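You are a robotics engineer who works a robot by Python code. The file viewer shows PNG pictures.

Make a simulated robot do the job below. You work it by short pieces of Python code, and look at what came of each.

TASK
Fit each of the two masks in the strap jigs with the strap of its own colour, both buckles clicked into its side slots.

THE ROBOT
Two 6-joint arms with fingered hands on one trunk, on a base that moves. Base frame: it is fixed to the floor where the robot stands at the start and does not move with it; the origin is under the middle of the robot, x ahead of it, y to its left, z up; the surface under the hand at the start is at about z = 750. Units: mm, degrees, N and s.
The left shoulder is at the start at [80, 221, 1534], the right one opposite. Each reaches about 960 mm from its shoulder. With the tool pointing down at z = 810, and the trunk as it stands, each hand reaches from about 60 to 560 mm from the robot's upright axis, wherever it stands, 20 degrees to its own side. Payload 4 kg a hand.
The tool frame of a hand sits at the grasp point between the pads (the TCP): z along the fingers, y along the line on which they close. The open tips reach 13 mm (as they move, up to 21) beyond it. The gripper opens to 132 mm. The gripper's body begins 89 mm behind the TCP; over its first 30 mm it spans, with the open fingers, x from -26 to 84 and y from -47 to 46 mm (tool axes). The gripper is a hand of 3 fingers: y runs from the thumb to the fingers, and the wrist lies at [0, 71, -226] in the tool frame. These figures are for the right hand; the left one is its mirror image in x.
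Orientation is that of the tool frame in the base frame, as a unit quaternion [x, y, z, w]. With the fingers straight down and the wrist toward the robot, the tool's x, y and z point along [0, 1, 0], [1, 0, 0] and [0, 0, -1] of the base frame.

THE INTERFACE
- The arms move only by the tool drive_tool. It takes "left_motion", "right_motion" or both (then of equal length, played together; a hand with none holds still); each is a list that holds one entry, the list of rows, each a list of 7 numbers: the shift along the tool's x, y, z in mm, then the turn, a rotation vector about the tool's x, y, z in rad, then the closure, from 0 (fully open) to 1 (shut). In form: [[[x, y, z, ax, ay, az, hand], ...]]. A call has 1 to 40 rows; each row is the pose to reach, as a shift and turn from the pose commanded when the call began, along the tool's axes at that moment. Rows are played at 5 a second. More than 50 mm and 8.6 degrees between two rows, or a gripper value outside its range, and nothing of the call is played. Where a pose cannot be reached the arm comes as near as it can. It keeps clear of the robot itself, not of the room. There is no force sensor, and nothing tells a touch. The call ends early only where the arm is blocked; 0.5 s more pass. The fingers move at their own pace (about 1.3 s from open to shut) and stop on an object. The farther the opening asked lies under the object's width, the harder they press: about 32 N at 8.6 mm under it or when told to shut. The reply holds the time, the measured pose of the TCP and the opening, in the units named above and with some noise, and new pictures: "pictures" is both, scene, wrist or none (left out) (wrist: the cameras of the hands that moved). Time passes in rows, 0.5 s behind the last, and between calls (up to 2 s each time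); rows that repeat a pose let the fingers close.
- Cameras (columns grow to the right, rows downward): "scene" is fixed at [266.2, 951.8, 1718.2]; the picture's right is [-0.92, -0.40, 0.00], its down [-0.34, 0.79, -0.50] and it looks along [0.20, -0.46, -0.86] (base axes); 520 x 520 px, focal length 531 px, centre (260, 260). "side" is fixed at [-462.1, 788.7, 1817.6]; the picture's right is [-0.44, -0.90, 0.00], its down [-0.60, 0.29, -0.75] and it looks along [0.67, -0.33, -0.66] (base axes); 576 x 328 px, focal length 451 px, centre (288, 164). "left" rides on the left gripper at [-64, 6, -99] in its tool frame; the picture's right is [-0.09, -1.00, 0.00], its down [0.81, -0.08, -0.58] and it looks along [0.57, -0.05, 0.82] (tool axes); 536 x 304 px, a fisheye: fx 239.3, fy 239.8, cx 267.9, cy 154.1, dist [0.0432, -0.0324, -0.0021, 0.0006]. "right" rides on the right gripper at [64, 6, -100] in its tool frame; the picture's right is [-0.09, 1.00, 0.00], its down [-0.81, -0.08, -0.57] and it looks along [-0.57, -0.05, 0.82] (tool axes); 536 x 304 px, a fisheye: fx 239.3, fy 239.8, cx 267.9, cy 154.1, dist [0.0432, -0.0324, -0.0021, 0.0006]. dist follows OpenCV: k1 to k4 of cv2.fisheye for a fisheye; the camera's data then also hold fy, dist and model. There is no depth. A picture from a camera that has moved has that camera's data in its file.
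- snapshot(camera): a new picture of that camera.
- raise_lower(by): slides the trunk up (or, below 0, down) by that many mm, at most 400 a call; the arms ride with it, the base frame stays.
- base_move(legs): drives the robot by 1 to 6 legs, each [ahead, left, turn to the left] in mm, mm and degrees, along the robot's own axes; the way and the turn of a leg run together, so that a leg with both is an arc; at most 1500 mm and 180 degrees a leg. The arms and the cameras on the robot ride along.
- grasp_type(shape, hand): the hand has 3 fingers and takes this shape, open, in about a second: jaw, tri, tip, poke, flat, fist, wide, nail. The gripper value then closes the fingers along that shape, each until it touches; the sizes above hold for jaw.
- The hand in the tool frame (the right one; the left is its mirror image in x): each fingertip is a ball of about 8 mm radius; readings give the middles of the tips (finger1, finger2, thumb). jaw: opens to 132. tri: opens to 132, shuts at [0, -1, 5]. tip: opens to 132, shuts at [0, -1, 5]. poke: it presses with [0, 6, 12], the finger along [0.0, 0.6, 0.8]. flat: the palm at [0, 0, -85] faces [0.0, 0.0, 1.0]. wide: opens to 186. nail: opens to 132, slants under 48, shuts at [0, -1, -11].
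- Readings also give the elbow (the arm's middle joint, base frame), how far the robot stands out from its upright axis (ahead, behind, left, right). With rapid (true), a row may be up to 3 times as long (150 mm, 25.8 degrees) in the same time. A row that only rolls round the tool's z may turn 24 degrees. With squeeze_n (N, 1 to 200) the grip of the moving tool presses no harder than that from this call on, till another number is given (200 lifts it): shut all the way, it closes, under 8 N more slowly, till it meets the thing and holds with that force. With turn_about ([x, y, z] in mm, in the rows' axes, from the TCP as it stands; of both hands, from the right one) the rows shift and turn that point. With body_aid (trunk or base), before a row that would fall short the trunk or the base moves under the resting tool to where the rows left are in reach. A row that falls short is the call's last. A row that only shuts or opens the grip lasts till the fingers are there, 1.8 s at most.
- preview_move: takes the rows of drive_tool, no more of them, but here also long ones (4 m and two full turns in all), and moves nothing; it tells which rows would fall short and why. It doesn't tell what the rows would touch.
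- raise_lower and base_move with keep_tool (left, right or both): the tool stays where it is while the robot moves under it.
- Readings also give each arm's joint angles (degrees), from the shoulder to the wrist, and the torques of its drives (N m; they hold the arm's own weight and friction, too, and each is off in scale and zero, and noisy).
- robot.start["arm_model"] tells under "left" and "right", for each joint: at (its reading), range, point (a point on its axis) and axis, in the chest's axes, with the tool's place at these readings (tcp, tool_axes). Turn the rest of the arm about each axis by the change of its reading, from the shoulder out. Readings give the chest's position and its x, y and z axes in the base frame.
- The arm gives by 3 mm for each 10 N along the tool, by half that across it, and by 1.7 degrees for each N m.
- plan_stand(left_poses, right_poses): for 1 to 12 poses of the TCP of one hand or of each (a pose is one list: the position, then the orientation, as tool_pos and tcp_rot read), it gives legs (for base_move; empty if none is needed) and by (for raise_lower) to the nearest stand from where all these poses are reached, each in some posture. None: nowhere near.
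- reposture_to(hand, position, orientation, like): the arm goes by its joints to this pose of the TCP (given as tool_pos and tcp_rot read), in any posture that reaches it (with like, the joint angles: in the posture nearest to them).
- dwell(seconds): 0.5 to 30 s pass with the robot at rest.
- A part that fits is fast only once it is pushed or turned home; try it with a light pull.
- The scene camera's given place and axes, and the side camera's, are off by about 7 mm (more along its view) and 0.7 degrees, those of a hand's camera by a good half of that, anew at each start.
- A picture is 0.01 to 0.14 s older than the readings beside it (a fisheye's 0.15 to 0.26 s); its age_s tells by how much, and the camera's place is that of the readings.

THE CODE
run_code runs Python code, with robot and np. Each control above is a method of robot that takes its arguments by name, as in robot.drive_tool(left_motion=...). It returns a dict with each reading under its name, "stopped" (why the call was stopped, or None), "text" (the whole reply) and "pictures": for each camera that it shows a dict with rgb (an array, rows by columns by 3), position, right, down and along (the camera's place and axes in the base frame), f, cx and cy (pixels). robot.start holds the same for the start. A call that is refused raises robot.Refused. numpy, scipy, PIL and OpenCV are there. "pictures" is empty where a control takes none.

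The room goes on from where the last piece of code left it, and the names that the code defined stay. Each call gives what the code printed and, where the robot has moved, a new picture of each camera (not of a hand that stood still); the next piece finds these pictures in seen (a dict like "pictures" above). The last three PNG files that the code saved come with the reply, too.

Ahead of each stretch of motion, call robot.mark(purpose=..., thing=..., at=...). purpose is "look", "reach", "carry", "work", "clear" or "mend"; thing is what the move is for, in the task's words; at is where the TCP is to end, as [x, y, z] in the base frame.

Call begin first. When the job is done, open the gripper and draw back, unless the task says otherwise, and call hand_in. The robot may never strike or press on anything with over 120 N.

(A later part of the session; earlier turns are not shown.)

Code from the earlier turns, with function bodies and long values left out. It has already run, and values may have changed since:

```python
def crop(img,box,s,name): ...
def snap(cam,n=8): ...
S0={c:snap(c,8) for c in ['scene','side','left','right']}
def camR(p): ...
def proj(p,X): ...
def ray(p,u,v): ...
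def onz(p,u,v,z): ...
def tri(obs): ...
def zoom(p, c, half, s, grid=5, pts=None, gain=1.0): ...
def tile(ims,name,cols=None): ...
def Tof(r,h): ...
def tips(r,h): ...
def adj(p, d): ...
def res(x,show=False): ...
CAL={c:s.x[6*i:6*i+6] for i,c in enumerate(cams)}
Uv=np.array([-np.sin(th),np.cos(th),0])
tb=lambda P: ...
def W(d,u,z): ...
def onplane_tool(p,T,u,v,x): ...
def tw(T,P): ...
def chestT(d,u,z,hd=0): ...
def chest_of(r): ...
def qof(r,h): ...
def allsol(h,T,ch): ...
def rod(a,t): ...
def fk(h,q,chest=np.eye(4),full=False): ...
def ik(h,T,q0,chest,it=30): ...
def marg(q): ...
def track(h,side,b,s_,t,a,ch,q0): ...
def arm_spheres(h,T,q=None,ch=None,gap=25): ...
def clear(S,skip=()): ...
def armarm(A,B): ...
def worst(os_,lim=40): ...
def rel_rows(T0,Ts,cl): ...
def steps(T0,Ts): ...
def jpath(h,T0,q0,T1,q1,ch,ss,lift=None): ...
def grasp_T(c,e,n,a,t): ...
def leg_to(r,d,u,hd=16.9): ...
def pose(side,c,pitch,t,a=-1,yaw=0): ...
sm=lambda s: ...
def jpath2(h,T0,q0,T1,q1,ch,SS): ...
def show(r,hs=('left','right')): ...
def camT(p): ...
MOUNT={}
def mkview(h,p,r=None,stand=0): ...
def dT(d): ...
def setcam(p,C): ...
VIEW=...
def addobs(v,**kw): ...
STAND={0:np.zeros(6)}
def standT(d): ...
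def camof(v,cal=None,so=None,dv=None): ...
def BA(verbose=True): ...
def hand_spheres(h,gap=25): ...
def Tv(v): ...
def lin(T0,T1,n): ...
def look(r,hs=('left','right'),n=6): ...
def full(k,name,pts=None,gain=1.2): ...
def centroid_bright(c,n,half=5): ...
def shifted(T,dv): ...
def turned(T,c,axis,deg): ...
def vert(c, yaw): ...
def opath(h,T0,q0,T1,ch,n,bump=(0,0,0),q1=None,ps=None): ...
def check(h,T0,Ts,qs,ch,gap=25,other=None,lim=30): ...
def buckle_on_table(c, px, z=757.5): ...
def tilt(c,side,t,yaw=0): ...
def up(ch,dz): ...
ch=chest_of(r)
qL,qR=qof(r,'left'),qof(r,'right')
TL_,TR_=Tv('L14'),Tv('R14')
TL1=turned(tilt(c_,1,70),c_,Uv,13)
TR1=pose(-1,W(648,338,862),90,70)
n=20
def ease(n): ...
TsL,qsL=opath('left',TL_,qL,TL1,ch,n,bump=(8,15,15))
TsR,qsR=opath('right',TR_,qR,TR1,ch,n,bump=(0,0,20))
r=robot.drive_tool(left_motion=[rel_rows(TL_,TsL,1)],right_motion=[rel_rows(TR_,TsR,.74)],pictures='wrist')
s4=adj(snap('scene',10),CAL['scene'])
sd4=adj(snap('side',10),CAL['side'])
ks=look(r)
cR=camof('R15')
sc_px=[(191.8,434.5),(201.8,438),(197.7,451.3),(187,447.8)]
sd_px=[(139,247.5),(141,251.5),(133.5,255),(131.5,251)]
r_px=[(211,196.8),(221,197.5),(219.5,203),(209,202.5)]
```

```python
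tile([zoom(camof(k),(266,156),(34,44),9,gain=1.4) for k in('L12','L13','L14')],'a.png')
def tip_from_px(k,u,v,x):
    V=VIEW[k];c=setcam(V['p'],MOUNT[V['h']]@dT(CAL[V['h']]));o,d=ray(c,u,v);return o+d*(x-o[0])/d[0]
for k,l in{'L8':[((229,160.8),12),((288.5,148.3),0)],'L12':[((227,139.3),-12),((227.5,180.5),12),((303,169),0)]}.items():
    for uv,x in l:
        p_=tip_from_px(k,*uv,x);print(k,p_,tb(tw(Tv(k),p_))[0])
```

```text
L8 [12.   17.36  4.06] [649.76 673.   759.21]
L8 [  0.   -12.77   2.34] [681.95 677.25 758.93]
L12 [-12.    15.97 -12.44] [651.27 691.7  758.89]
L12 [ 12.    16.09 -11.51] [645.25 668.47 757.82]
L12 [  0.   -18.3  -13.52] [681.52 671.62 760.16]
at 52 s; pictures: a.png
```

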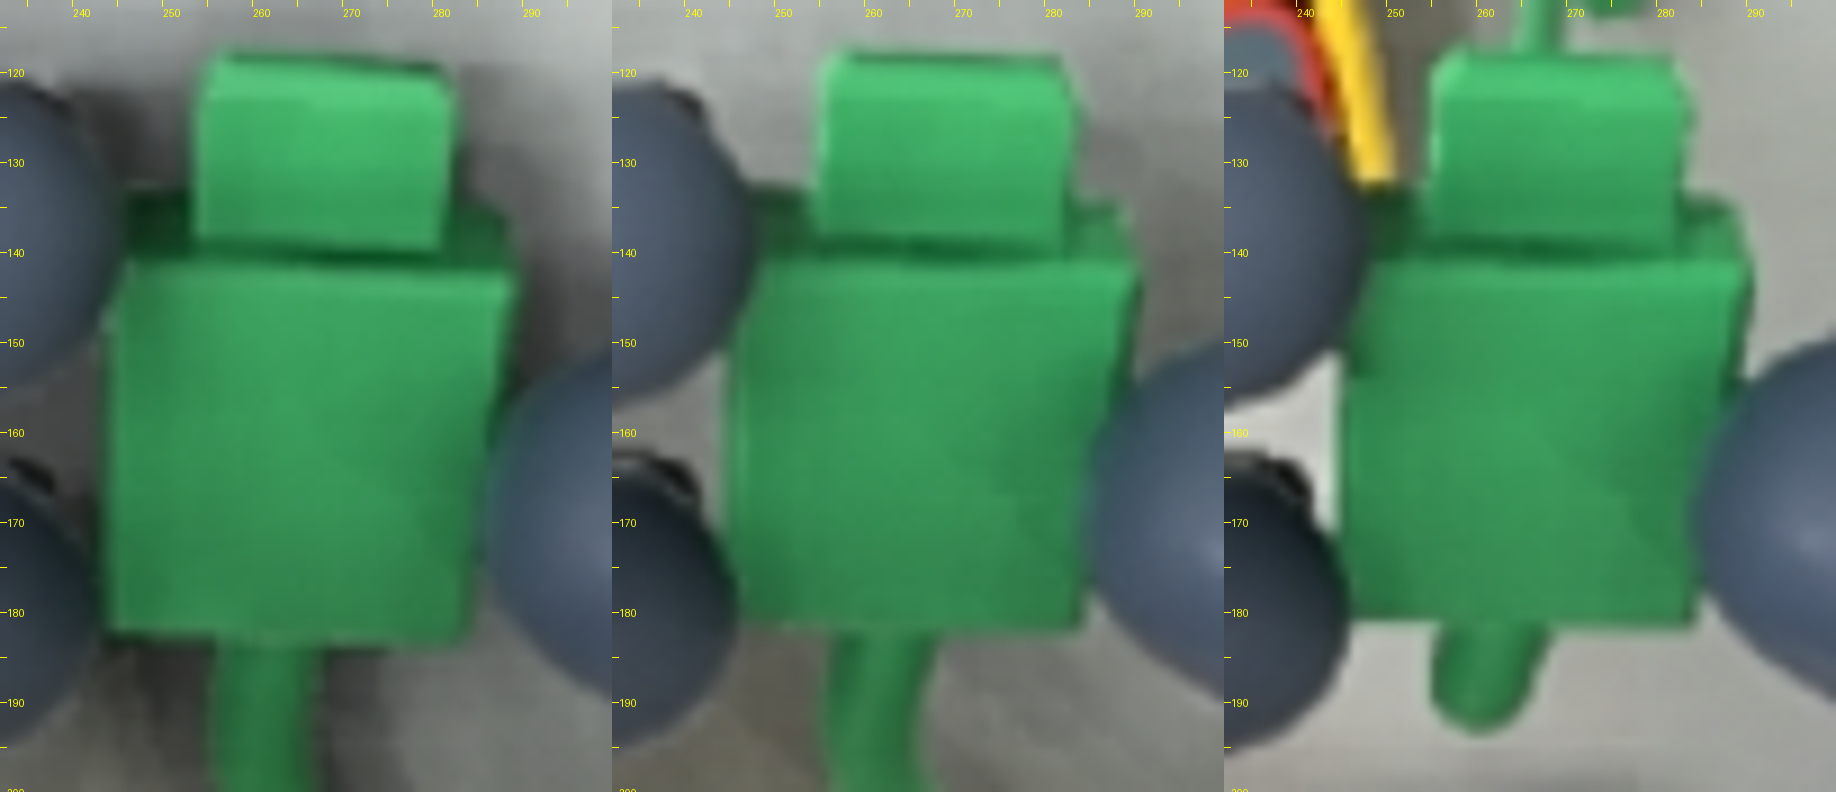

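```python
def curve_pts(px,n=200):
    px=np.array(px,float);s=np.r_[0,np.cumsum(np.linalg.norm(np.diff(px,axis=0),axis=1))]
    from scipy.interpolate import CubicSpline
    return CubicSpline(s,px)(np.linspace(0,s[-1],n))
sc_c=[(197.3,436),(198.8,430),(198.6,423),(196.7,416),(194.3,408),(193.6,401),(195,395.5),(198.5,392.5),(203,391.7),(207.5,393.8),(210.2,398.5),(210,404),(207.5,410.5),(203,416),(198,421.5),(193,428),(188.5,436)]
sd_c=curve_pts([(140.5,249.7),(144,248.3),(147.3,245.5),(149.8,241.5),(152.3,237.3),(155.5,234),(159.3,232.9),(162.3,234.5),(163.3,238)])
r_c=curve_pts([(217.5,196.5),(217.8,194),(215,191),(211,188.5),(209,185.5),(210.5,183),(215,181.6),(220,181.2),(225,181.8),(228,183.8),(228,186)])
for uv in sc_c[:11]:
    zs_=np.arange(750,780,.25);Ps=np.array([onz(s4,*uv,z) for z in zs_]);o=[]
    for cam,cv_ in((sd4,sd_c),(cR,r_c)):
        dd=np.linalg.norm(proj(cam,Ps)[:,None]-cv_[None],axis=2).min(1);ok=zs_[dd<0.5];o.append((ok.min(),ok.max()) if len(ok) else None)
    print(uv,tb(onz(s4,*uv,760))[:2],o)
```

```text
(197.3, 436) [667.14 637.86] [(np.float64(762.0), np.float64(766.0)), (np.float64(751.0), np.float64(758.0))]
(198.8, 430) [666.26 627.47] [(np.float64(759.5), np.float64(764.75)), (np.float64(758.5), np.float64(759.25))]
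(198.6, 423) [668.65 615.57] [(np.float64(759.0), np.float64(764.25)), (np.float64(760.0), np.float64(767.0))]
(196.7, 416) [674.08 603.85] [(np.float64(760.75), np.float64(766.5)), (np.float64(762.25), np.float64(763.75))]
(194.3, 408) [680.78 590.31] [(np.float64(764.5), np.float64(770.25)), (np.float64(755.5), np.float64(767.25))]
(193.6, 401) [684.21 578.02] [(np.float64(767.5), np.float64(772.75)), (np.float64(763.75), np.float64(770.5))]
(195, 395.5) [683.42 567.85] [(np.float64(767.5), np.float64(773.25)), (np.float64(767.25), np.float64(775.5))]
(198.5, 392.5) [678.03 561.71] [(np.float64(750.0), np.float64(773.5)), (np.float64(766.75), np.float64(779.75))]
(203, 391.7) [670.12 559.35] [(np.float64(762.75), np.float64(773.75)), (np.float64(765.5), np.float64(766.75))]
(207.5, 393.8) [661.35 562.26] [(np.float64(764.5), np.float64(779.75)), (np.float64(763.25), np.float64(764.5))]
(210.2, 398.5) [655.11 570.22] [None, (np.float64(761.75), np.float64(766.0))]
at 52 s; pictures: none, as the robot has not moved
```

```python
ch=chest_of(r);qL,qR=qof(r,'left'),qof(r,'right')
def tiltp(c,side,t,yaw=0):
    T=tilt(c,side,t,yaw);T[:3,3]-=T[:3,:3]@[0,0,5];return T
for t in(-15,-20,-25):
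  for yaw in(0,6,12):
    T=tiltp(W(681,582,765),1,t,yaw);q,e=ik('left',T,[0,10,80,30,-50,160],ch,60);print(t,yaw,q.round(0),round(e,1),worst([clear(arm_spheres('left',T,q,ch,gap=16))]))
```

```text
-15 0 [ -4.   9.  73.  14. -41. 181.] 0.0 {'table': (4.3, 5), 'yellow': (11.9, 8), 'yellow2': (18.6, 8)}
-15 6 [ -5.   8.  74.   7. -40. 192.] 0.0 {'table': (4.3, 5), 'yellow': (9.9, 8), 'yellow2': (16.4, 8)}
-15 12 [ -6.   7.  75.  -0. -40. 203.] 0.0 {'table': (4.3, 5), 'yellow': (8.4, 8), 'yellow2': (14.7, 8)}
-20 0 [ -1.   9.  72.  23. -41. 176.] 0.1 {'table': (3.3, 5), 'yellow': (10.8, 8), 'yellow2': (17.7, 8)}
-20 6 [ -2.   8.  73.  16. -39. 186.] 0.0 {'table': (3.3, 5), 'yellow': (8.3, 8), 'yellow2': (15.0, 8)}
-20 12 [ -3.   7.  75.   8. -38. 198.] 0.0 {'table': (3.3, 5), 'yellow': (6.3, 8), 'yellow2': (12.9, 8)}
-25 0 [  1.  10.  70.  31. -42. 171.] 0.1 {'table': (2.3, 5), 'yellow': (9.7, 8), 'yellow2': (16.9, 8)}
-25 6 [  0.   8.  72.  25. -39. 180.] 0.0 {'table': (2.3, 5), 'yellow': (6.7, 8), 'yellow2': (13.8, 8)}
-25 12 [ -1.   6.  74.  18. -36. 192.] 0.0 {'table': (2.3, 5), 'yellow': (4.2, 8), 'yellow2': (11.2, 8)}
at 52 s; pictures: none, as the robot has not moved
```

```python
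for u0 in(150,190,230):
    c2=ch.copy();c2[:3,3]+=Uv*(u0-tb(ch[:3,3])[1]);print('base u',u0)
    for t,yaw in((0,10),(-10,10),(-15,15)):
        T=tiltp(W(680,587,765),1,t,yaw);q,e=ik('left',T,[20,10,80,30,-50,160],c2,60);print('  cord',t,yaw,q.round(0),round(e,1))
    print('  ins',ik('left',pose(1,W(770,252,808),90,70),[0,20,60,40,-50,150],c2,60),ik('right',pose(-1,W(770.5,75,808),90,70),[0,20,60,40,-50,150],c2,60))
```

```text
base u 150
  cord 0 10 [ 25.  17.  64.  15. -42. 157.] 0.0
  cord -10 10 [ 29.  19.  59.  29. -46. 150.] 0.0
  cord -15 15 [ 31.  20.  58.  32. -45. 153.] 0.0
  ins (array([ -1.64,  25.6 ,  53.37,  42.61, -44.03, 144.86]), np.float64(0.05315428391803587)) (array([ -3.61,  25.08,  54.34,  40.26, -42.44, 148.53]), np.float64(0.05113858363769551))
base u 190
  cord 0 10 [ 20.  14.  68.  10. -43. 164.] 0.0
  cord -10 10 [ 25.  16.  65.  25. -45. 156.] 0.0
  cord -15 15 [ 27.  16.  64.  28. -45. 159.] 0.0
  ins (array([ -6.  ,  26.12,  52.55,  40.19, -40.98, 149.29]), np.float64(0.00044322746873407654)) (array([  0.78,  24.8 ,  54.82,  42.69, -45.43, 144.04]), np.float64(0.04370185223048928))
base u 230
  cord 0 10 [ 16.  12.  71.   6. -43. 171.] 0.0
  cord -10 10 [ 21.  13.  69.  21. -45. 162.] 0.1
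  cord -15 15 [ 22.  13.  68.  24. -44. 166.] 0.1
  ins (array([-10.29,  27.33,  50.61,  37.63, -37.78, 153.72]), np.float64(0.0028675125449529756)) (array([  5.17,  25.15,  54.27,  44.93, -48.28, 139.6 ]), np.float64(0.09007614747628606))
at 52 s; pictures: none, as the robot has not moved
```

```python
robot.mark(purpose='mend',thing='green strap',at=W(680,587,765).round().tolist())
r=robot.base_move(legs=[[3,-274,0]]);CUR=2;STAND[2]=STAND[1].copy()
r=robot.grasp_type(shape='tip',hand='left');show(r)
ks=look(r)
ch=chest_of(r);qL,qR=qof(r,'left'),qof(r,'right');TL_,TR_=Tv(ks[0]),Tv(ks[1])
TL1=tiltp(W(680,592,825),1,-12,10)
n=20
q1,e=ik('left',TL1,[25,16,65,25,-45,156],ch,60);print(q1,e)
TsL,qsL=opath('left',TL_,qL,TL1,ch,n,bump=(-10,50,50),q1=q1)
B=arm_spheres('right',TR_,qR,ch,33);SA=check('left',TL_,TsL,qsL,ch,gap=80,other=B,lim=60);print(qsL[::2].round(0))
rowsL=rel_rows(TL_,TsL,0.86*np.minimum(1,ease(n)*1.3))
pv=robot.preview_move(left_motion=[rowsL]);print(pv['text'])
```

```text
t 54.7 stopped None chest [ 115.39  165.82 1436.2 ]
left tcp [ 650.82  147.27 1205.8 ] gap 129.1 tips [[-12.1, 67.9, 7.1], [11.9, 68.1, 6.6], [-0.3, -72.9, 5.2]] q [ -48.6   43.2   71.8  -71.7 -108.3  162.8] tq [-0.67 23.97  6.15 -0.77  0.32 -0.19]
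right tcp [654.16  53.34 863.9 ] gap 33.2 tips [[11.8, 25.2, 6.1], [-12.1, 25.3, 5.8], [-0.4, -25.9, 4.5]] q [ -0.3   2.   95.3  33.3 -59.  159.1] tq [-0.04 10.18  7.88  0.42  0.49 -0.03]
views ['L16', 'R16']
[ 29.67  15.4   75.    26.27 -57.19 156.47] 0.00013448404598225382
left steps [41.6  7.4] joint margin 5.6 j7max 162.0 {'yellow': (18.3, 5), 'yellow2': (23.1, 5)} other 119
[[ -47.   42.   74.  -70. -108.  162.]
 [ -44.   38.   82.  -66. -108.  157.]
 [ -38.   32.   92.  -59. -109.  152.]
 [ -29.   27.  100.  -47. -109.  149.]
 [ -17.   23.  105.  -32. -107.  150.]
 [  -4.   20.  105.  -16. -102.  153.]
 [   8.   17.  100.   -2.  -92.  156.]
 [  18.   16.   92.   10.  -79.  158.]
 [  25.   15.   84.   19.  -68.  158.]
 [  29.   15.   77.   25.  -59.  157.]]
every row is in reach
left fingertips at the last pose, as now bent (base frame): [[414.0, 742.0, 822.0], [425.0, 721.0, 827.0], [545.0, 795.0, 826.0]]
at 55 s; pictures: scene, right, left, side
```

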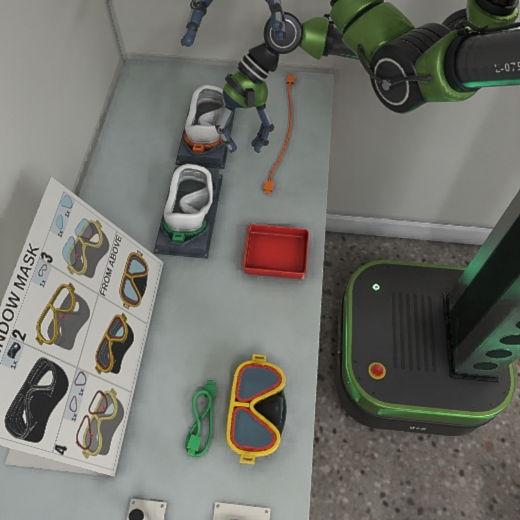

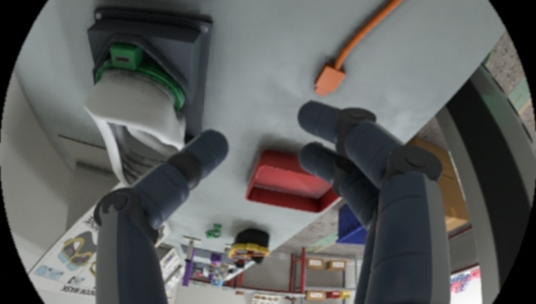

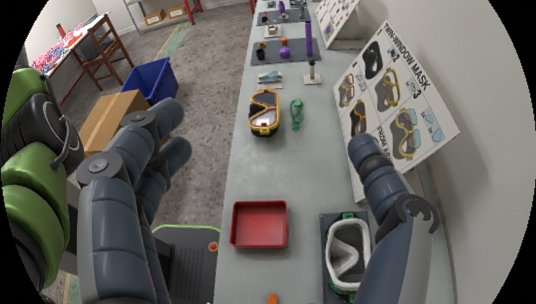

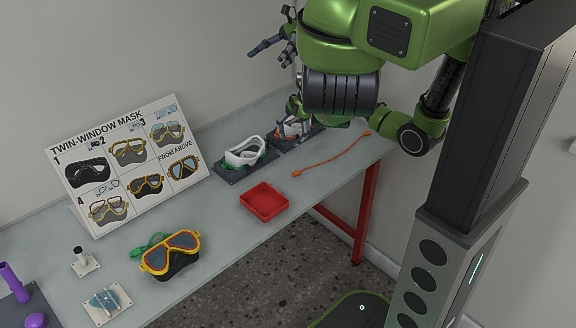

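```python
robot.mark(purpose='mend',thing='green strap',at=W(680,587,770).round().tolist())
r=robot.drive_tool(left_motion=[rowsL],squeeze_n=15,pictures='none');show(r,['left']);CMD={'left':TL1,'right':TR_}
k,=look(r,['left']);print(tb(Tv(k)[:3,3]-TL1[:3,3]));print('tips',tb(tw(Tv(k),VIEW[k]['tips'])))
CORD=np.array([onz(s4,*uv,z) for uv,z in zip(sc_c,[759,760,762,763,766,768,770,769,766.5,764.5,763,761,758,755,753.3,753.3,753.3])])
c=camof(k);zoom(c,(268,110),(120,100),6,pts=proj(c,CORD),gain=1.2).save('a.png')
```

```text
t 60.0 stopped None chest [ 114.41  169.14 1435.5 ]
left tcp [681.71 591.57 829.4 ] gap 18.3 tips [[-12.2, 17.2, 5.2], [11.9, 17.2, 4.2], [0.0, -18.5, 4.1]] q [ 29.   14.7  76.5  25.5 -57.4 157.2] tq [-0.88 15.83  7.61  0.33  0.37  0.06]
views ['L17']
[ 1.07 -0.22 -0.5 ]
tips [[662.07 600.6  821.84]
 [666.09 577.54 827.66]
 [699.25 595.17 825.37]]
at 60 s; pictures: scene, left, side, a.png
```

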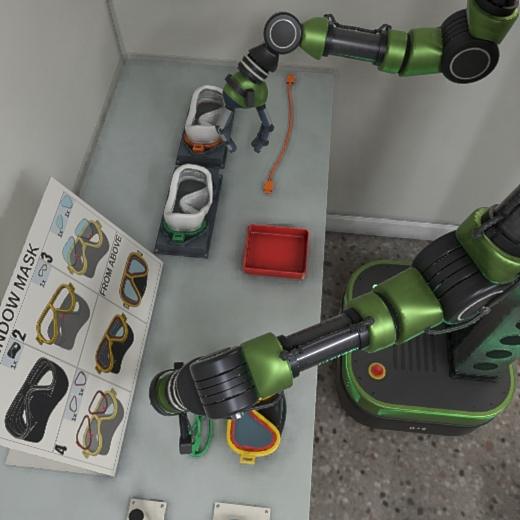

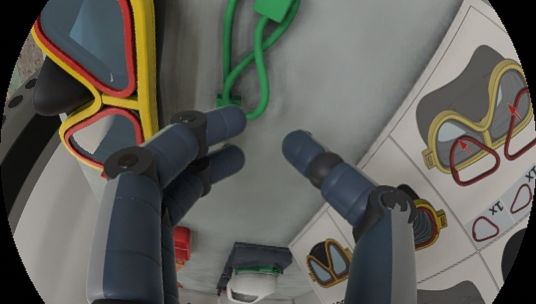

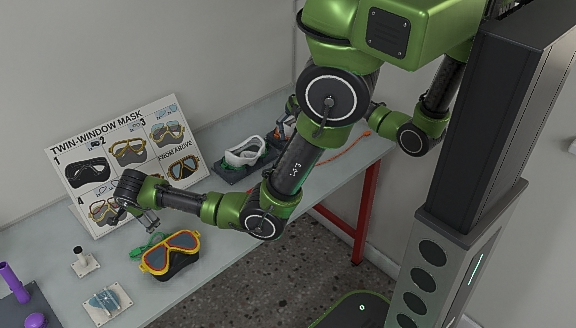

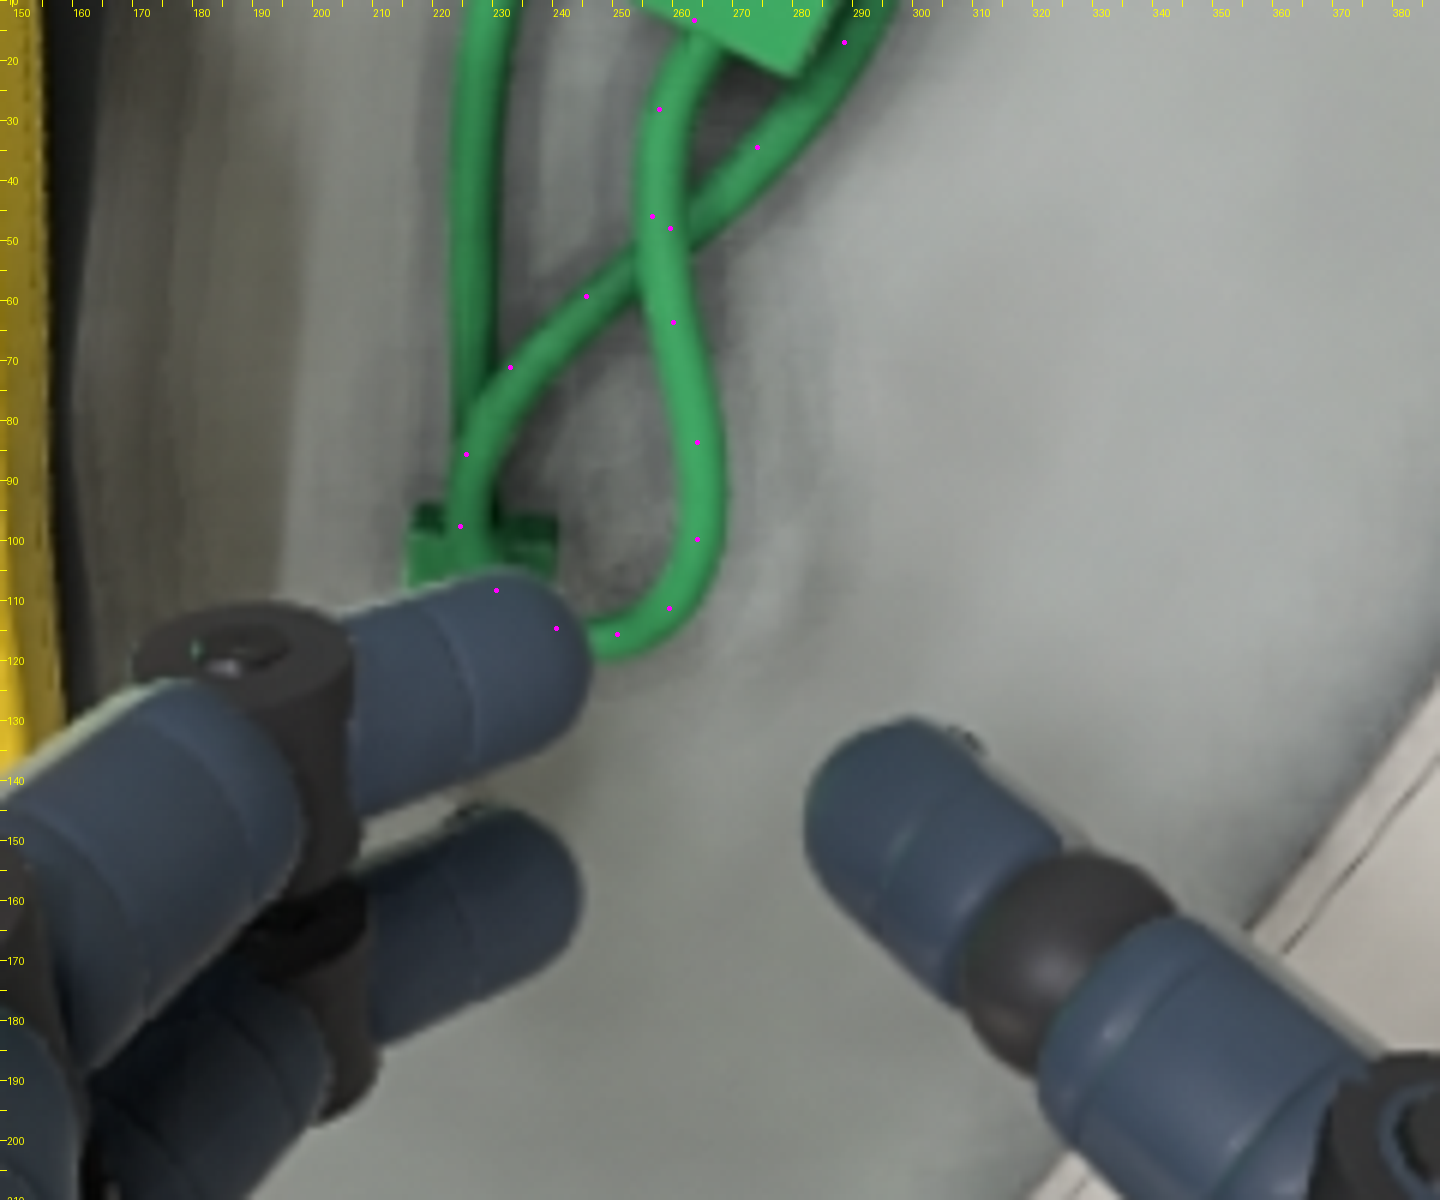

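```python
tp=tb(tw(Tv('L17'),[0,-0.5,4.5]))[0];dv=np.array([683.6,583.5,765.5])-tp;print(dv)
T0=CMD['left'];fs=[.15,.42,.7,.9,1,1]
Ts=[shifted(T0,np.r_[dv[:2]*min(1,f*1.5),dv[2]*f]) for f in fs]
r=robot.drive_tool(left_motion=[rel_rows(T0,Ts+[Ts[-1]],[.88,.905,.905,.905,.905,.905,1])],squeeze_n=14,pictures='none');show(r,['left']);T0=Ts[-1]
k1,=look(r,['left'])
robot.mark(purpose='carry',thing='green strap',at=W(650,190,1120).round().tolist())
T1=shifted(T0,(0,0,45));r=robot.drive_tool(left_motion=[rel_rows(T0,lin(T0,T1,5),1)],pictures='none');show(r,['left']);CMD['left']=T1
k2,=look(r,['left'])
tile([zoom(camof(k),(268,130),(90,100),5,gain=1.3) for k in(k1,k2)],'a.png')
```

```text
[  2.07  -8.5  -59.48]
t 62.7 stopped None chest [ 114.41  169.14 1435.5 ]
left tcp [683.78 582.9  771.2 ] gap 0.1 tips [[-11.6, 6.3, 6.1], [11.7, 3.7, 5.9], [-0.2, -6.2, 4.5]] q [ 27.9  16.2  64.6  28.4 -47.6 152.6] tq [-1.35 16.52  7.32  0.36  0.39 -0.08]
views ['L18']
t 64.3 stopped None chest [ 114.41  169.14 1435.5 ]
left tcp [681.51 582.65 816.2 ] gap 0.1 tips [[-12.1, 4.1, 5.0], [12.1, 4.5, 4.9], [0.4, -4.0, 4.9]] q [ 28.2  14.6  74.3  26.  -55.1 157.1] tq [-1.22 15.87  7.75  0.29  0.35  0.14]
views ['L19']
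at 65 s; pictures: scene, left, side, a.png
```

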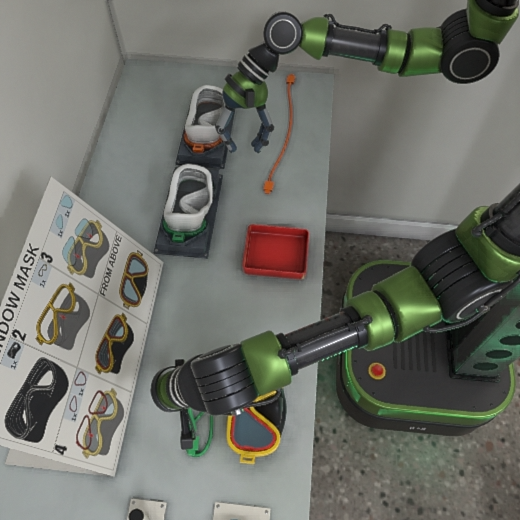

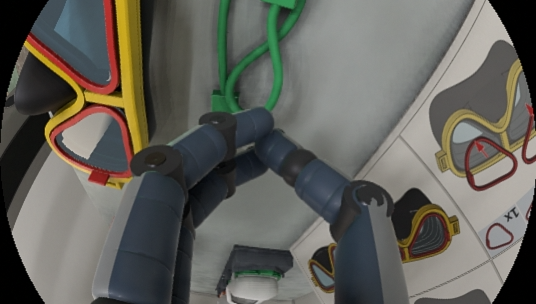

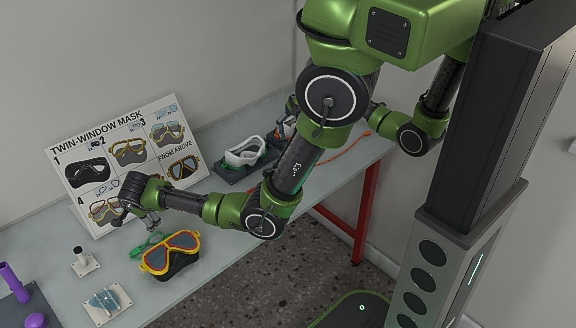

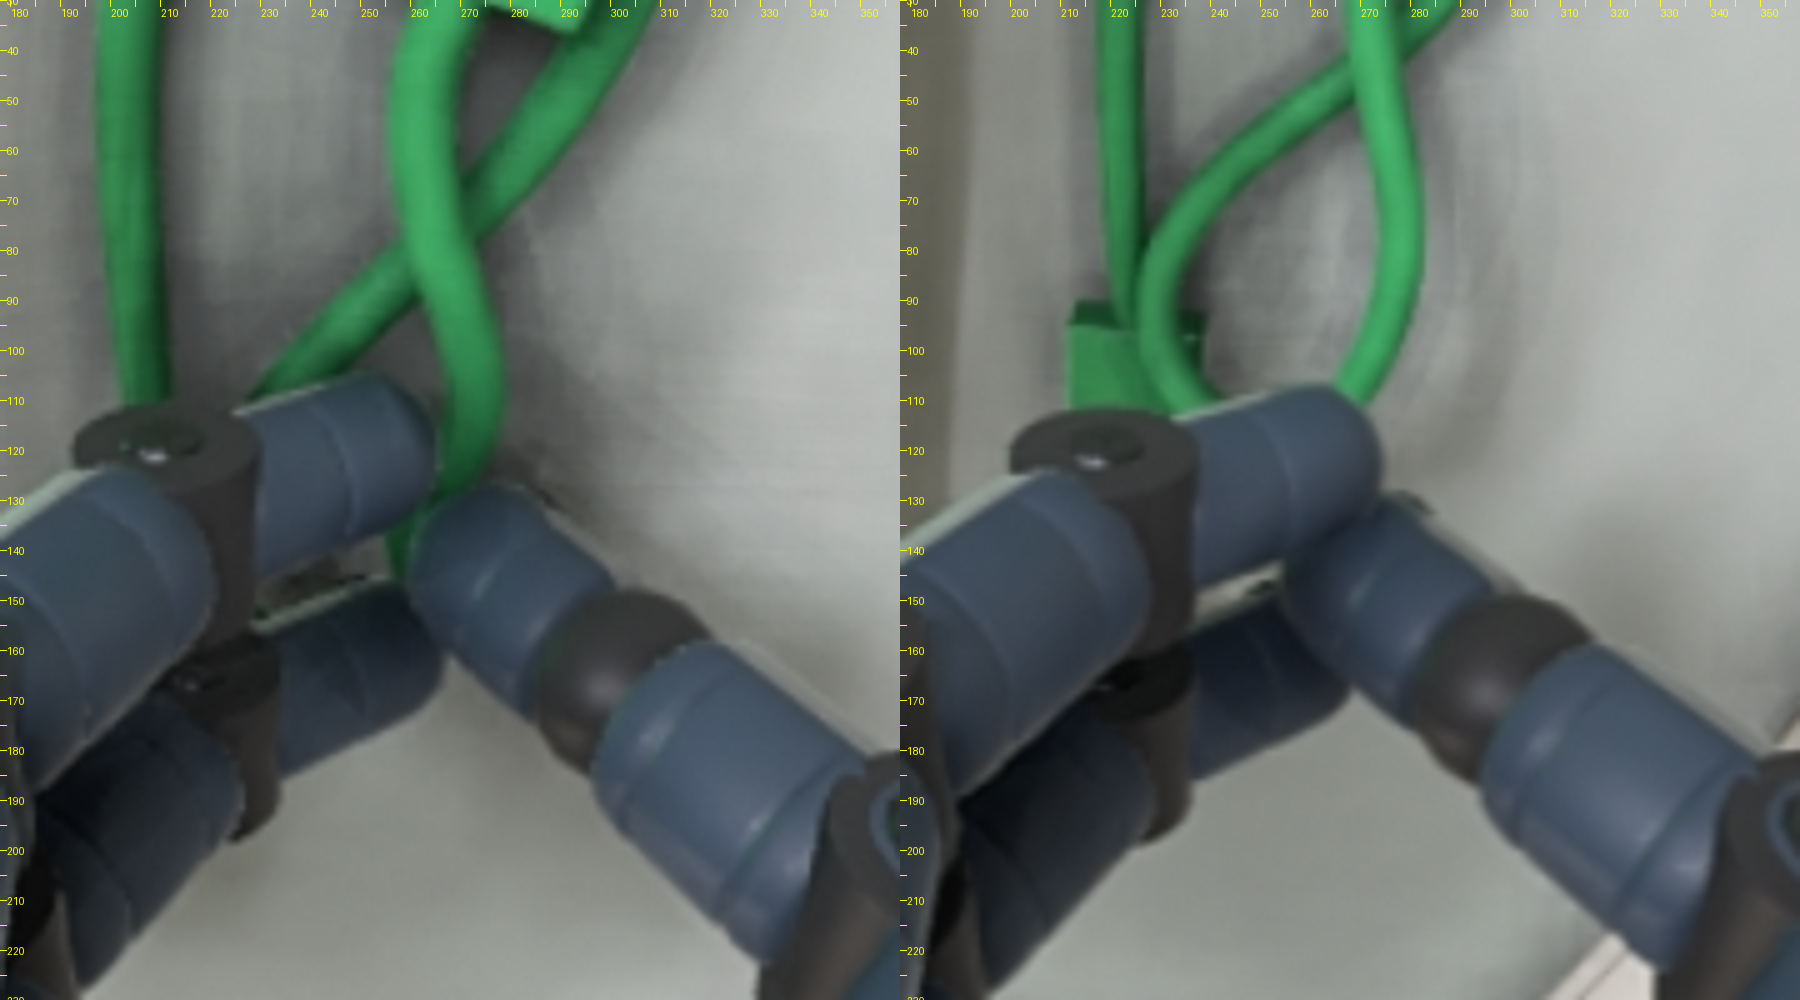

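```python
sd5=adj(snap('side',10),CAL['side']);s5=adj(snap('scene',8),CAL['scene']);kr,=look(r,['right'],10)
tile([zoom(camof('L19'),(255,65),(65,65),7,gain=1.2,pts=proj(camof('L19'),CORD)),zoom(sd5,(150,245),(30,24),14,gain=1.3,pts=proj(sd5,CORD))],'a.png')
tile([zoom(camof(kr),(214,232),(16,16),22,gain=1.3,pts=proj(camof(kr),CORD)),zoom(camof('R16'),(214,232),(16,16),22,gain=1.3,pts=proj(camof('R16'),CORD))],'b.png')
```

```text
views ['R20']
at 71 s; pictures: a.png, b.png
```

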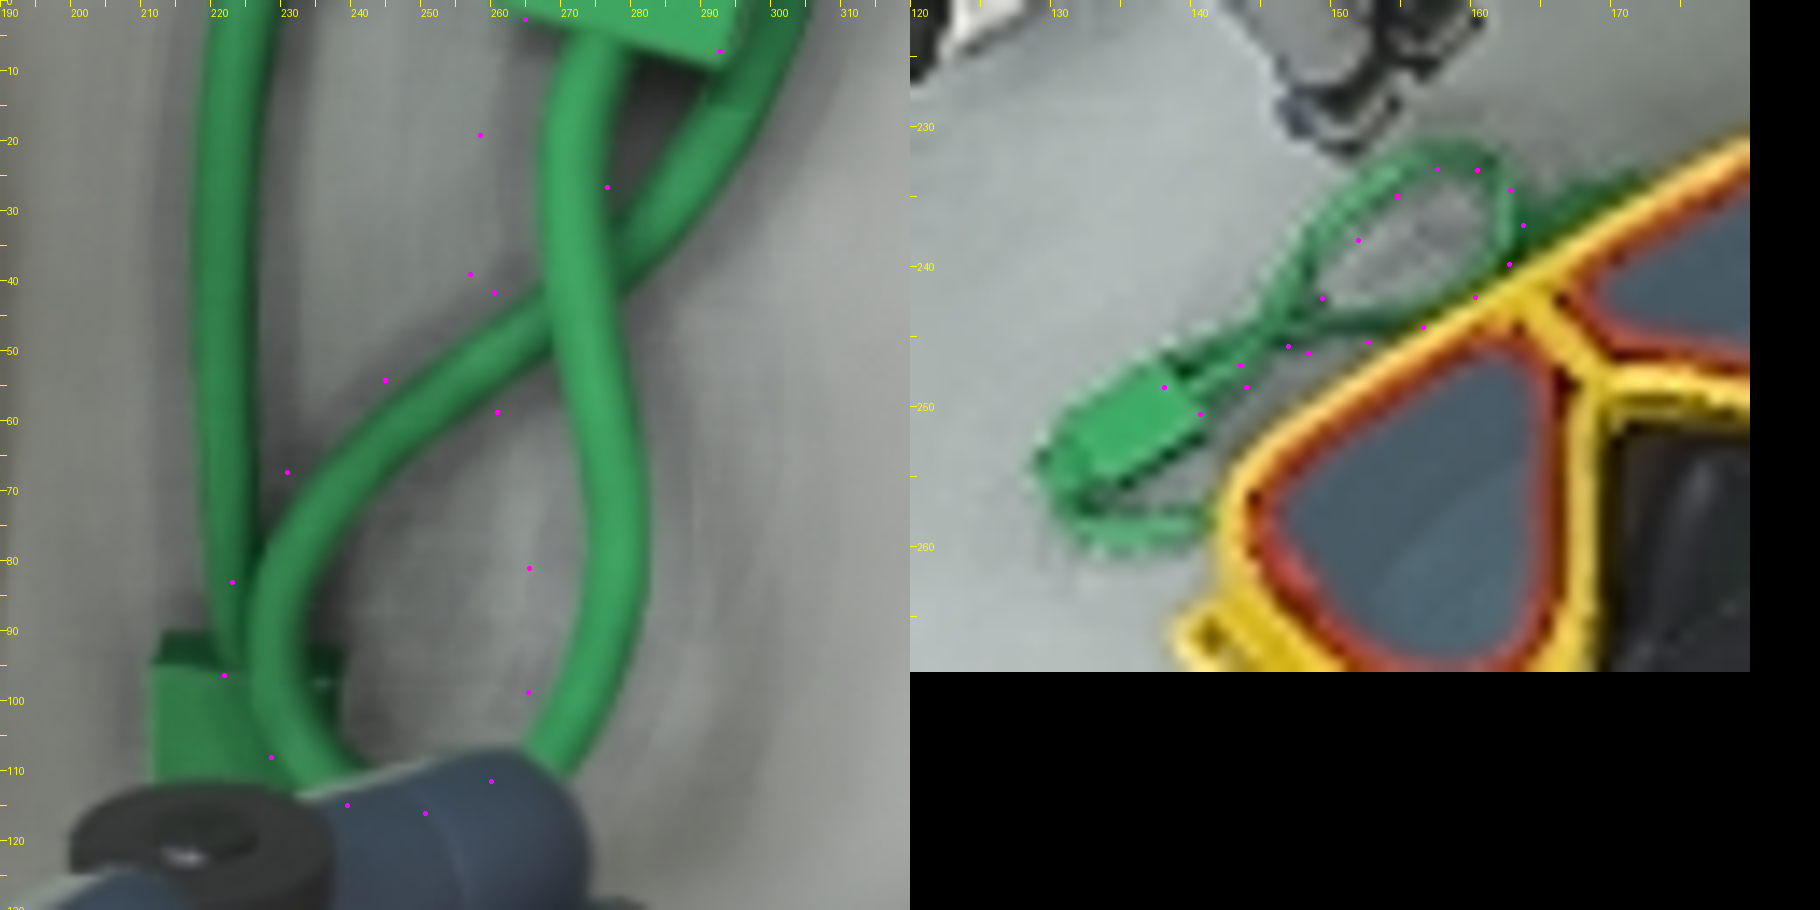

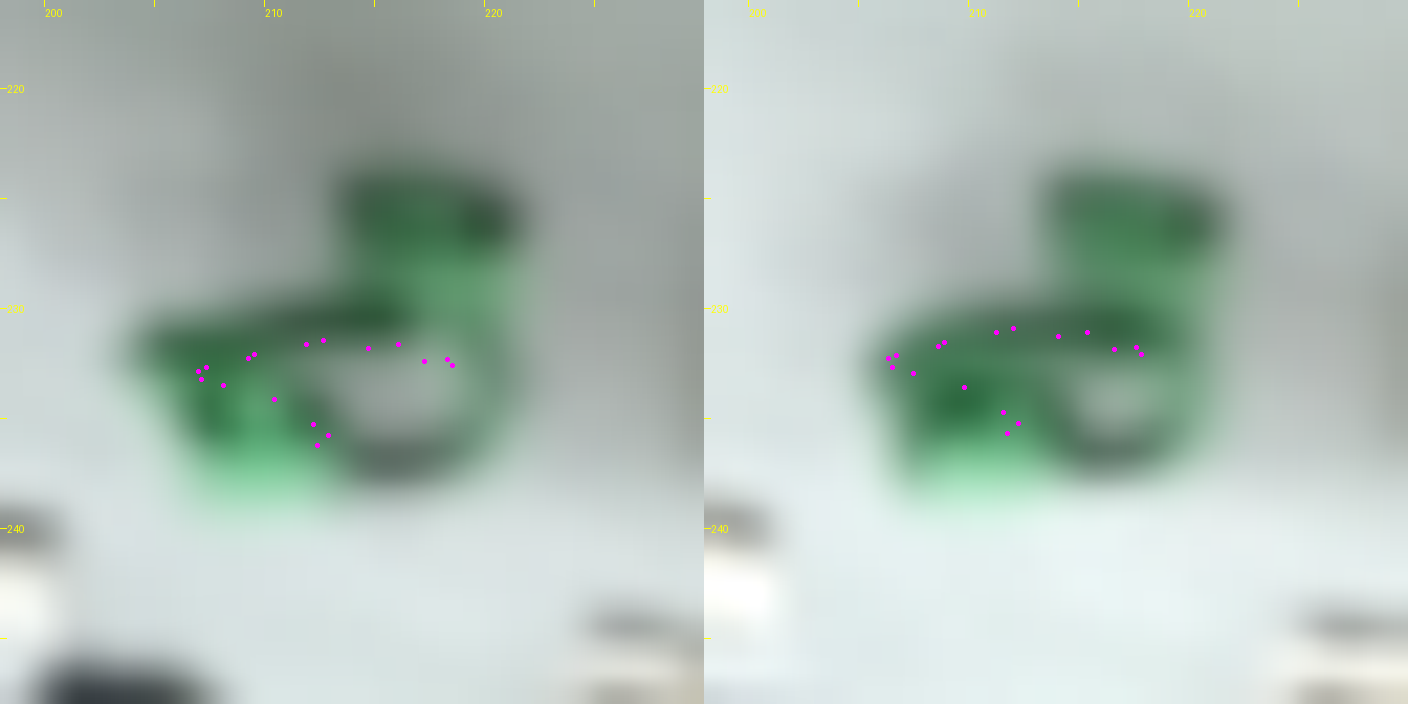

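```python
cL=camof('L19')
l_c=[(273,6),(271,20),(272,40),(275,58),(278,75),(277,90),(273,102),(268,109)];l_n=[(237,111),(230,102),(228.5,90),(232,77),(241,65),(255,54),(270,44),(282,33),(293,18),(301,3)]
sd_c=curve_pts([(140,249),(143.5,247),(146.3,244),(148.3,240),(150.7,236.3),(154,233.5),(158,232),(161.3,233),(162.6,236.5),(162.3,240)])
for uv in l_c+l_n[:3]:
    zs_=np.arange(750,780,.25);Ps=np.array([onz(cL,*uv,z) for z in zs_])
    dd=np.linalg.norm(proj(sd5,Ps)[:,None]-sd_c[None],axis=2).min(1);ok=zs_[dd<0.4];print(uv,tb(onz(cL,*uv,763))[:2],(ok.min(),ok.max()) if len(ok) else None)
print([tb(onz(cL,*uv,755))[:2] for uv in l_n[3:]])
print('gR',[tb(onz(cL,*uv,756.8))[:2] for uv in[(211.5,95),(238,97.5)]],'gL corner',tb(onz(cL,293,9.3,762)))
tile([zoom(s5,(205,418),(35,48),12,gain=1.2)],'a.png')
```

```text
(273, 6) [671.72 637.89] (np.float64(760.25), np.float64(763.25))
(271, 20) [672.86 629.73] (np.float64(757.5), np.float64(761.25))
(272, 40) [676.64 618.16] (np.float64(756.25), np.float64(759.75))
(275, 58) [681.5  607.44] (np.float64(759.25), np.float64(762.75))
(278, 75) [686.56 596.63] (np.float64(762.75), np.float64(766.5))
(277, 90) [689.12 585.68] (np.float64(766.0), np.float64(769.5))
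(273, 102) [689.24 575.65] (np.float64(768.0), np.float64(772.0))
(268, 109) [687.52 568.96] (np.float64(769.75), np.float64(774.5))
(237, 111) [666.84 561.42] (np.float64(765.0), np.float64(767.75))
(230, 102) [660.74 567.87] (np.float64(762.25), np.float64(764.75))
(228.5, 90) [658.17 577.31] None
[array([658.45, 582.95]), array([662.61, 593.33]), array([669.63, 603.27]), array([676.93, 612.36]), array([681.92, 621.36]), array([685.3 , 632.38]), array([686.82, 642.58])]
gR [array([646.62, 566.1 ]), array([665.51, 568.63])] gL corner [682.7  638.95 762.  ]
at 71 s; pictures: a.png
```

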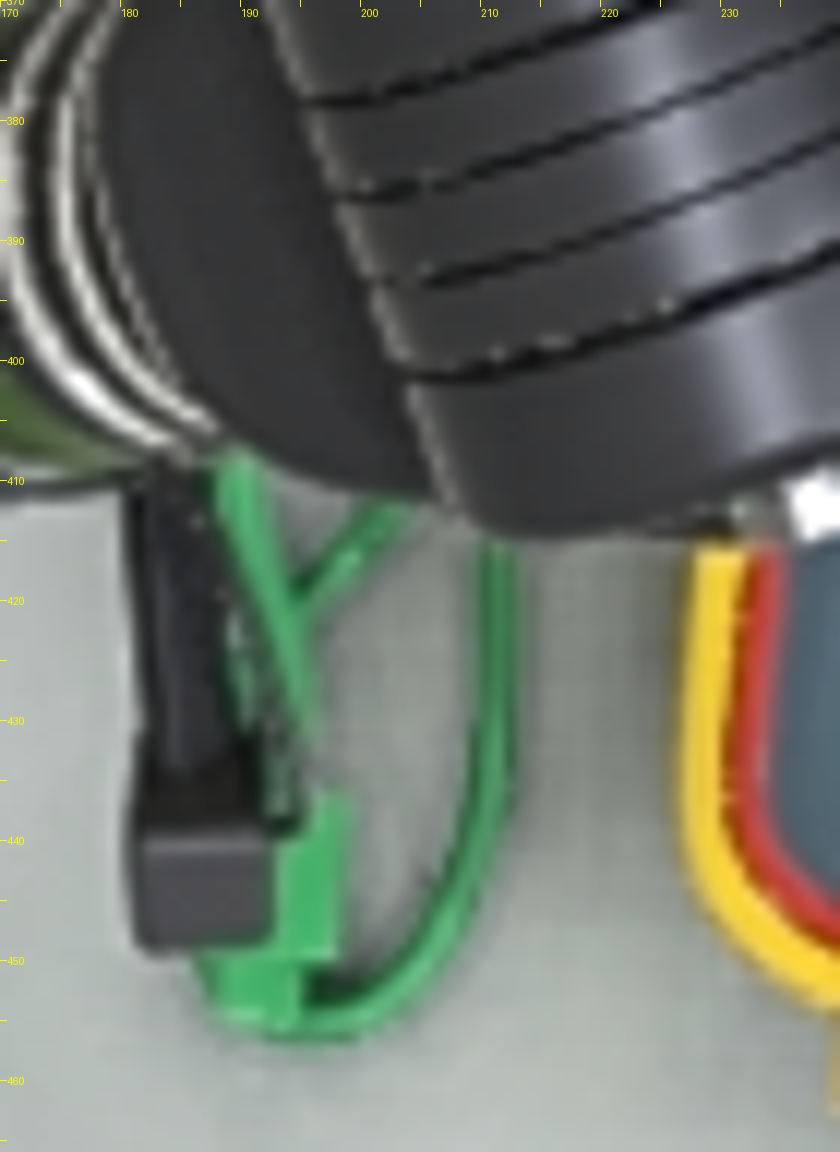

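```python
CORD=np.array([W(*p_) for p_ in[(672,638,760),(673,629,759.5),(677,617,759),(681.5,607,762),(686,598,765),(688.5,589,767),(688,580,770),(686,574,771),(678,566,769),(667,564,766),(660.7,568,763),(658,578,759),(658.5,583,757),(662.6,593,755),(669.6,603,753.5),(677,612,753.3),(682,621,753.3)]])
from scipy.interpolate import CubicSpline
CD=CubicSpline(np.arange(len(CORD)),CORD)(np.linspace(0,len(CORD)-1,160))
def fingers_dense(h,gap):
    S=hand_spheres(h,gap);o=[]
    for f in range(3):
        a=S[5*f:5*f+5];o.append(np.concatenate([np.linspace(a[i],a[i+1],6) for i in range(4)]))
    return o
ch=chest_of(r);qL=qof(r,'left')
for t in(40,45,50):
    SK=np.radians(25);T=pose(1,W(689.3,587,760),0,t,-1,0);SK=np.radians(21.3)
    print(t,ik('left',T,qL,ch,60)[0],[round((np.linalg.norm(tw(T,f[:,:3])[:,None]-CD[None],axis=2).min(1)-f[:,3]-2.8).min(),1) for f in fingers_dense('left',12)],tb(tw(T,hand_spheres('left',12)[[0,5,10],:3])).round(1).tolist(),worst([clear(arm_spheres('left',T,gap=12))]))
SK=np.radians(25);TG=pose(1,W(689.3,587,760),0,47,-1,0);SK=np.radians(21.3)
T1=shifted(TG,(0,0,32));Ts,qs=opath('left',CMD['left'],qL,T1,ch,11,bump=(0,0,8));_=check('left',CMD['left'],Ts,qs,ch,gap=12);print(qs[:,5].round())
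```

```text
40 [  9.4   13.48  62.19 -17.07 -37.71 142.07] [np.float64(2.2), np.float64(0.2), np.float64(7.0)] [[673.1, 587.7, 760.6], [683.2, 604.4, 774.6], [704.6, 586.6, 759.7]] {'table': (1.7, 10), 'yellow': (20.0, 3), 'yellow2': (27.3, 3)}
45 [  7.25  13.84  59.67 -26.88 -36.26 149.1 ] [np.float64(2.2), np.float64(1.3), np.float64(7.0)] [[673.1, 587.7, 760.7], [683.2, 603.0, 776.0], [704.6, 586.6, 759.6]] {'table': (1.6, 10), 'yellow': (19.5, 3), 'yellow2': (26.9, 3)}
50 [  5.21  14.58  56.31 -37.41 -35.38 157.02] [np.float64(2.3), np.float64(2.3), np.float64(7.1)] [[673.1, 587.6, 760.7], [683.2, 601.6, 777.4], [704.6, 586.7, 759.6]] {'table': (1.6, 10), 'yellow': (19.1, 3), 'yellow2': (26.6, 3)}
left steps [3.8 8.9] joint margin 14.9 j7max 157.0 {} 
[157. 157. 157. 156. 155. 153. 151. 149. 148. 147. 147.]
at 71 s; pictures: none, as the robot has not moved
```

```python
TG=shifted(TG,(1,-1.5,0));T1=shifted(TG,(0,0,30));Ts,qs=opath('left',CMD['left'],qL,T1,ch,13,bump=(0,0,8))
robot.mark(purpose='mend',thing='green strap',at=TG[:3,3].round().tolist())
r=robot.drive_tool(left_motion=[rel_rows(CMD['left'],Ts,0.905)],pictures='none');show(r,['left']);CMD['left']=T1
k,=look(r,['left'],3);print(tb(Tv(k)[:3,3]-T1[:3,3]));print('tips',tb(tw(Tv(k),VIEW[k]['tips'])))
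c=camof(k);zoom(c,(268,140),(110,100),6,pts=proj(c,np.r_[CORD,tw(shifted(Tv(k),(0,0,-30)),VIEW[k]['tips'][1:])]),gain=1.3).save('a.png')
```

```text
t 74.1 stopped None chest [ 114.55  168.58 1435.5 ]
left tcp [694.23 584.95 798.  ] gap 11.1 tips [[-12.1, 13.7, 5.0], [11.8, 13.7, 5.6], [0.4, -15.2, 4.4]] q [  5.9  11.7  67.5 -27.4 -41.7 147.6] tq [-0.78 14.38  7.32 -0.5   0.47 -0.14]
views ['L21']
[ 1.26 -0.5  -0.18]
tips [[686.38 600.59 805.95]
 [676.22 586.25 789.74]
 [707.22 584.06 789.08]]
at 74 s; pictures: scene, left, side, a.png
```

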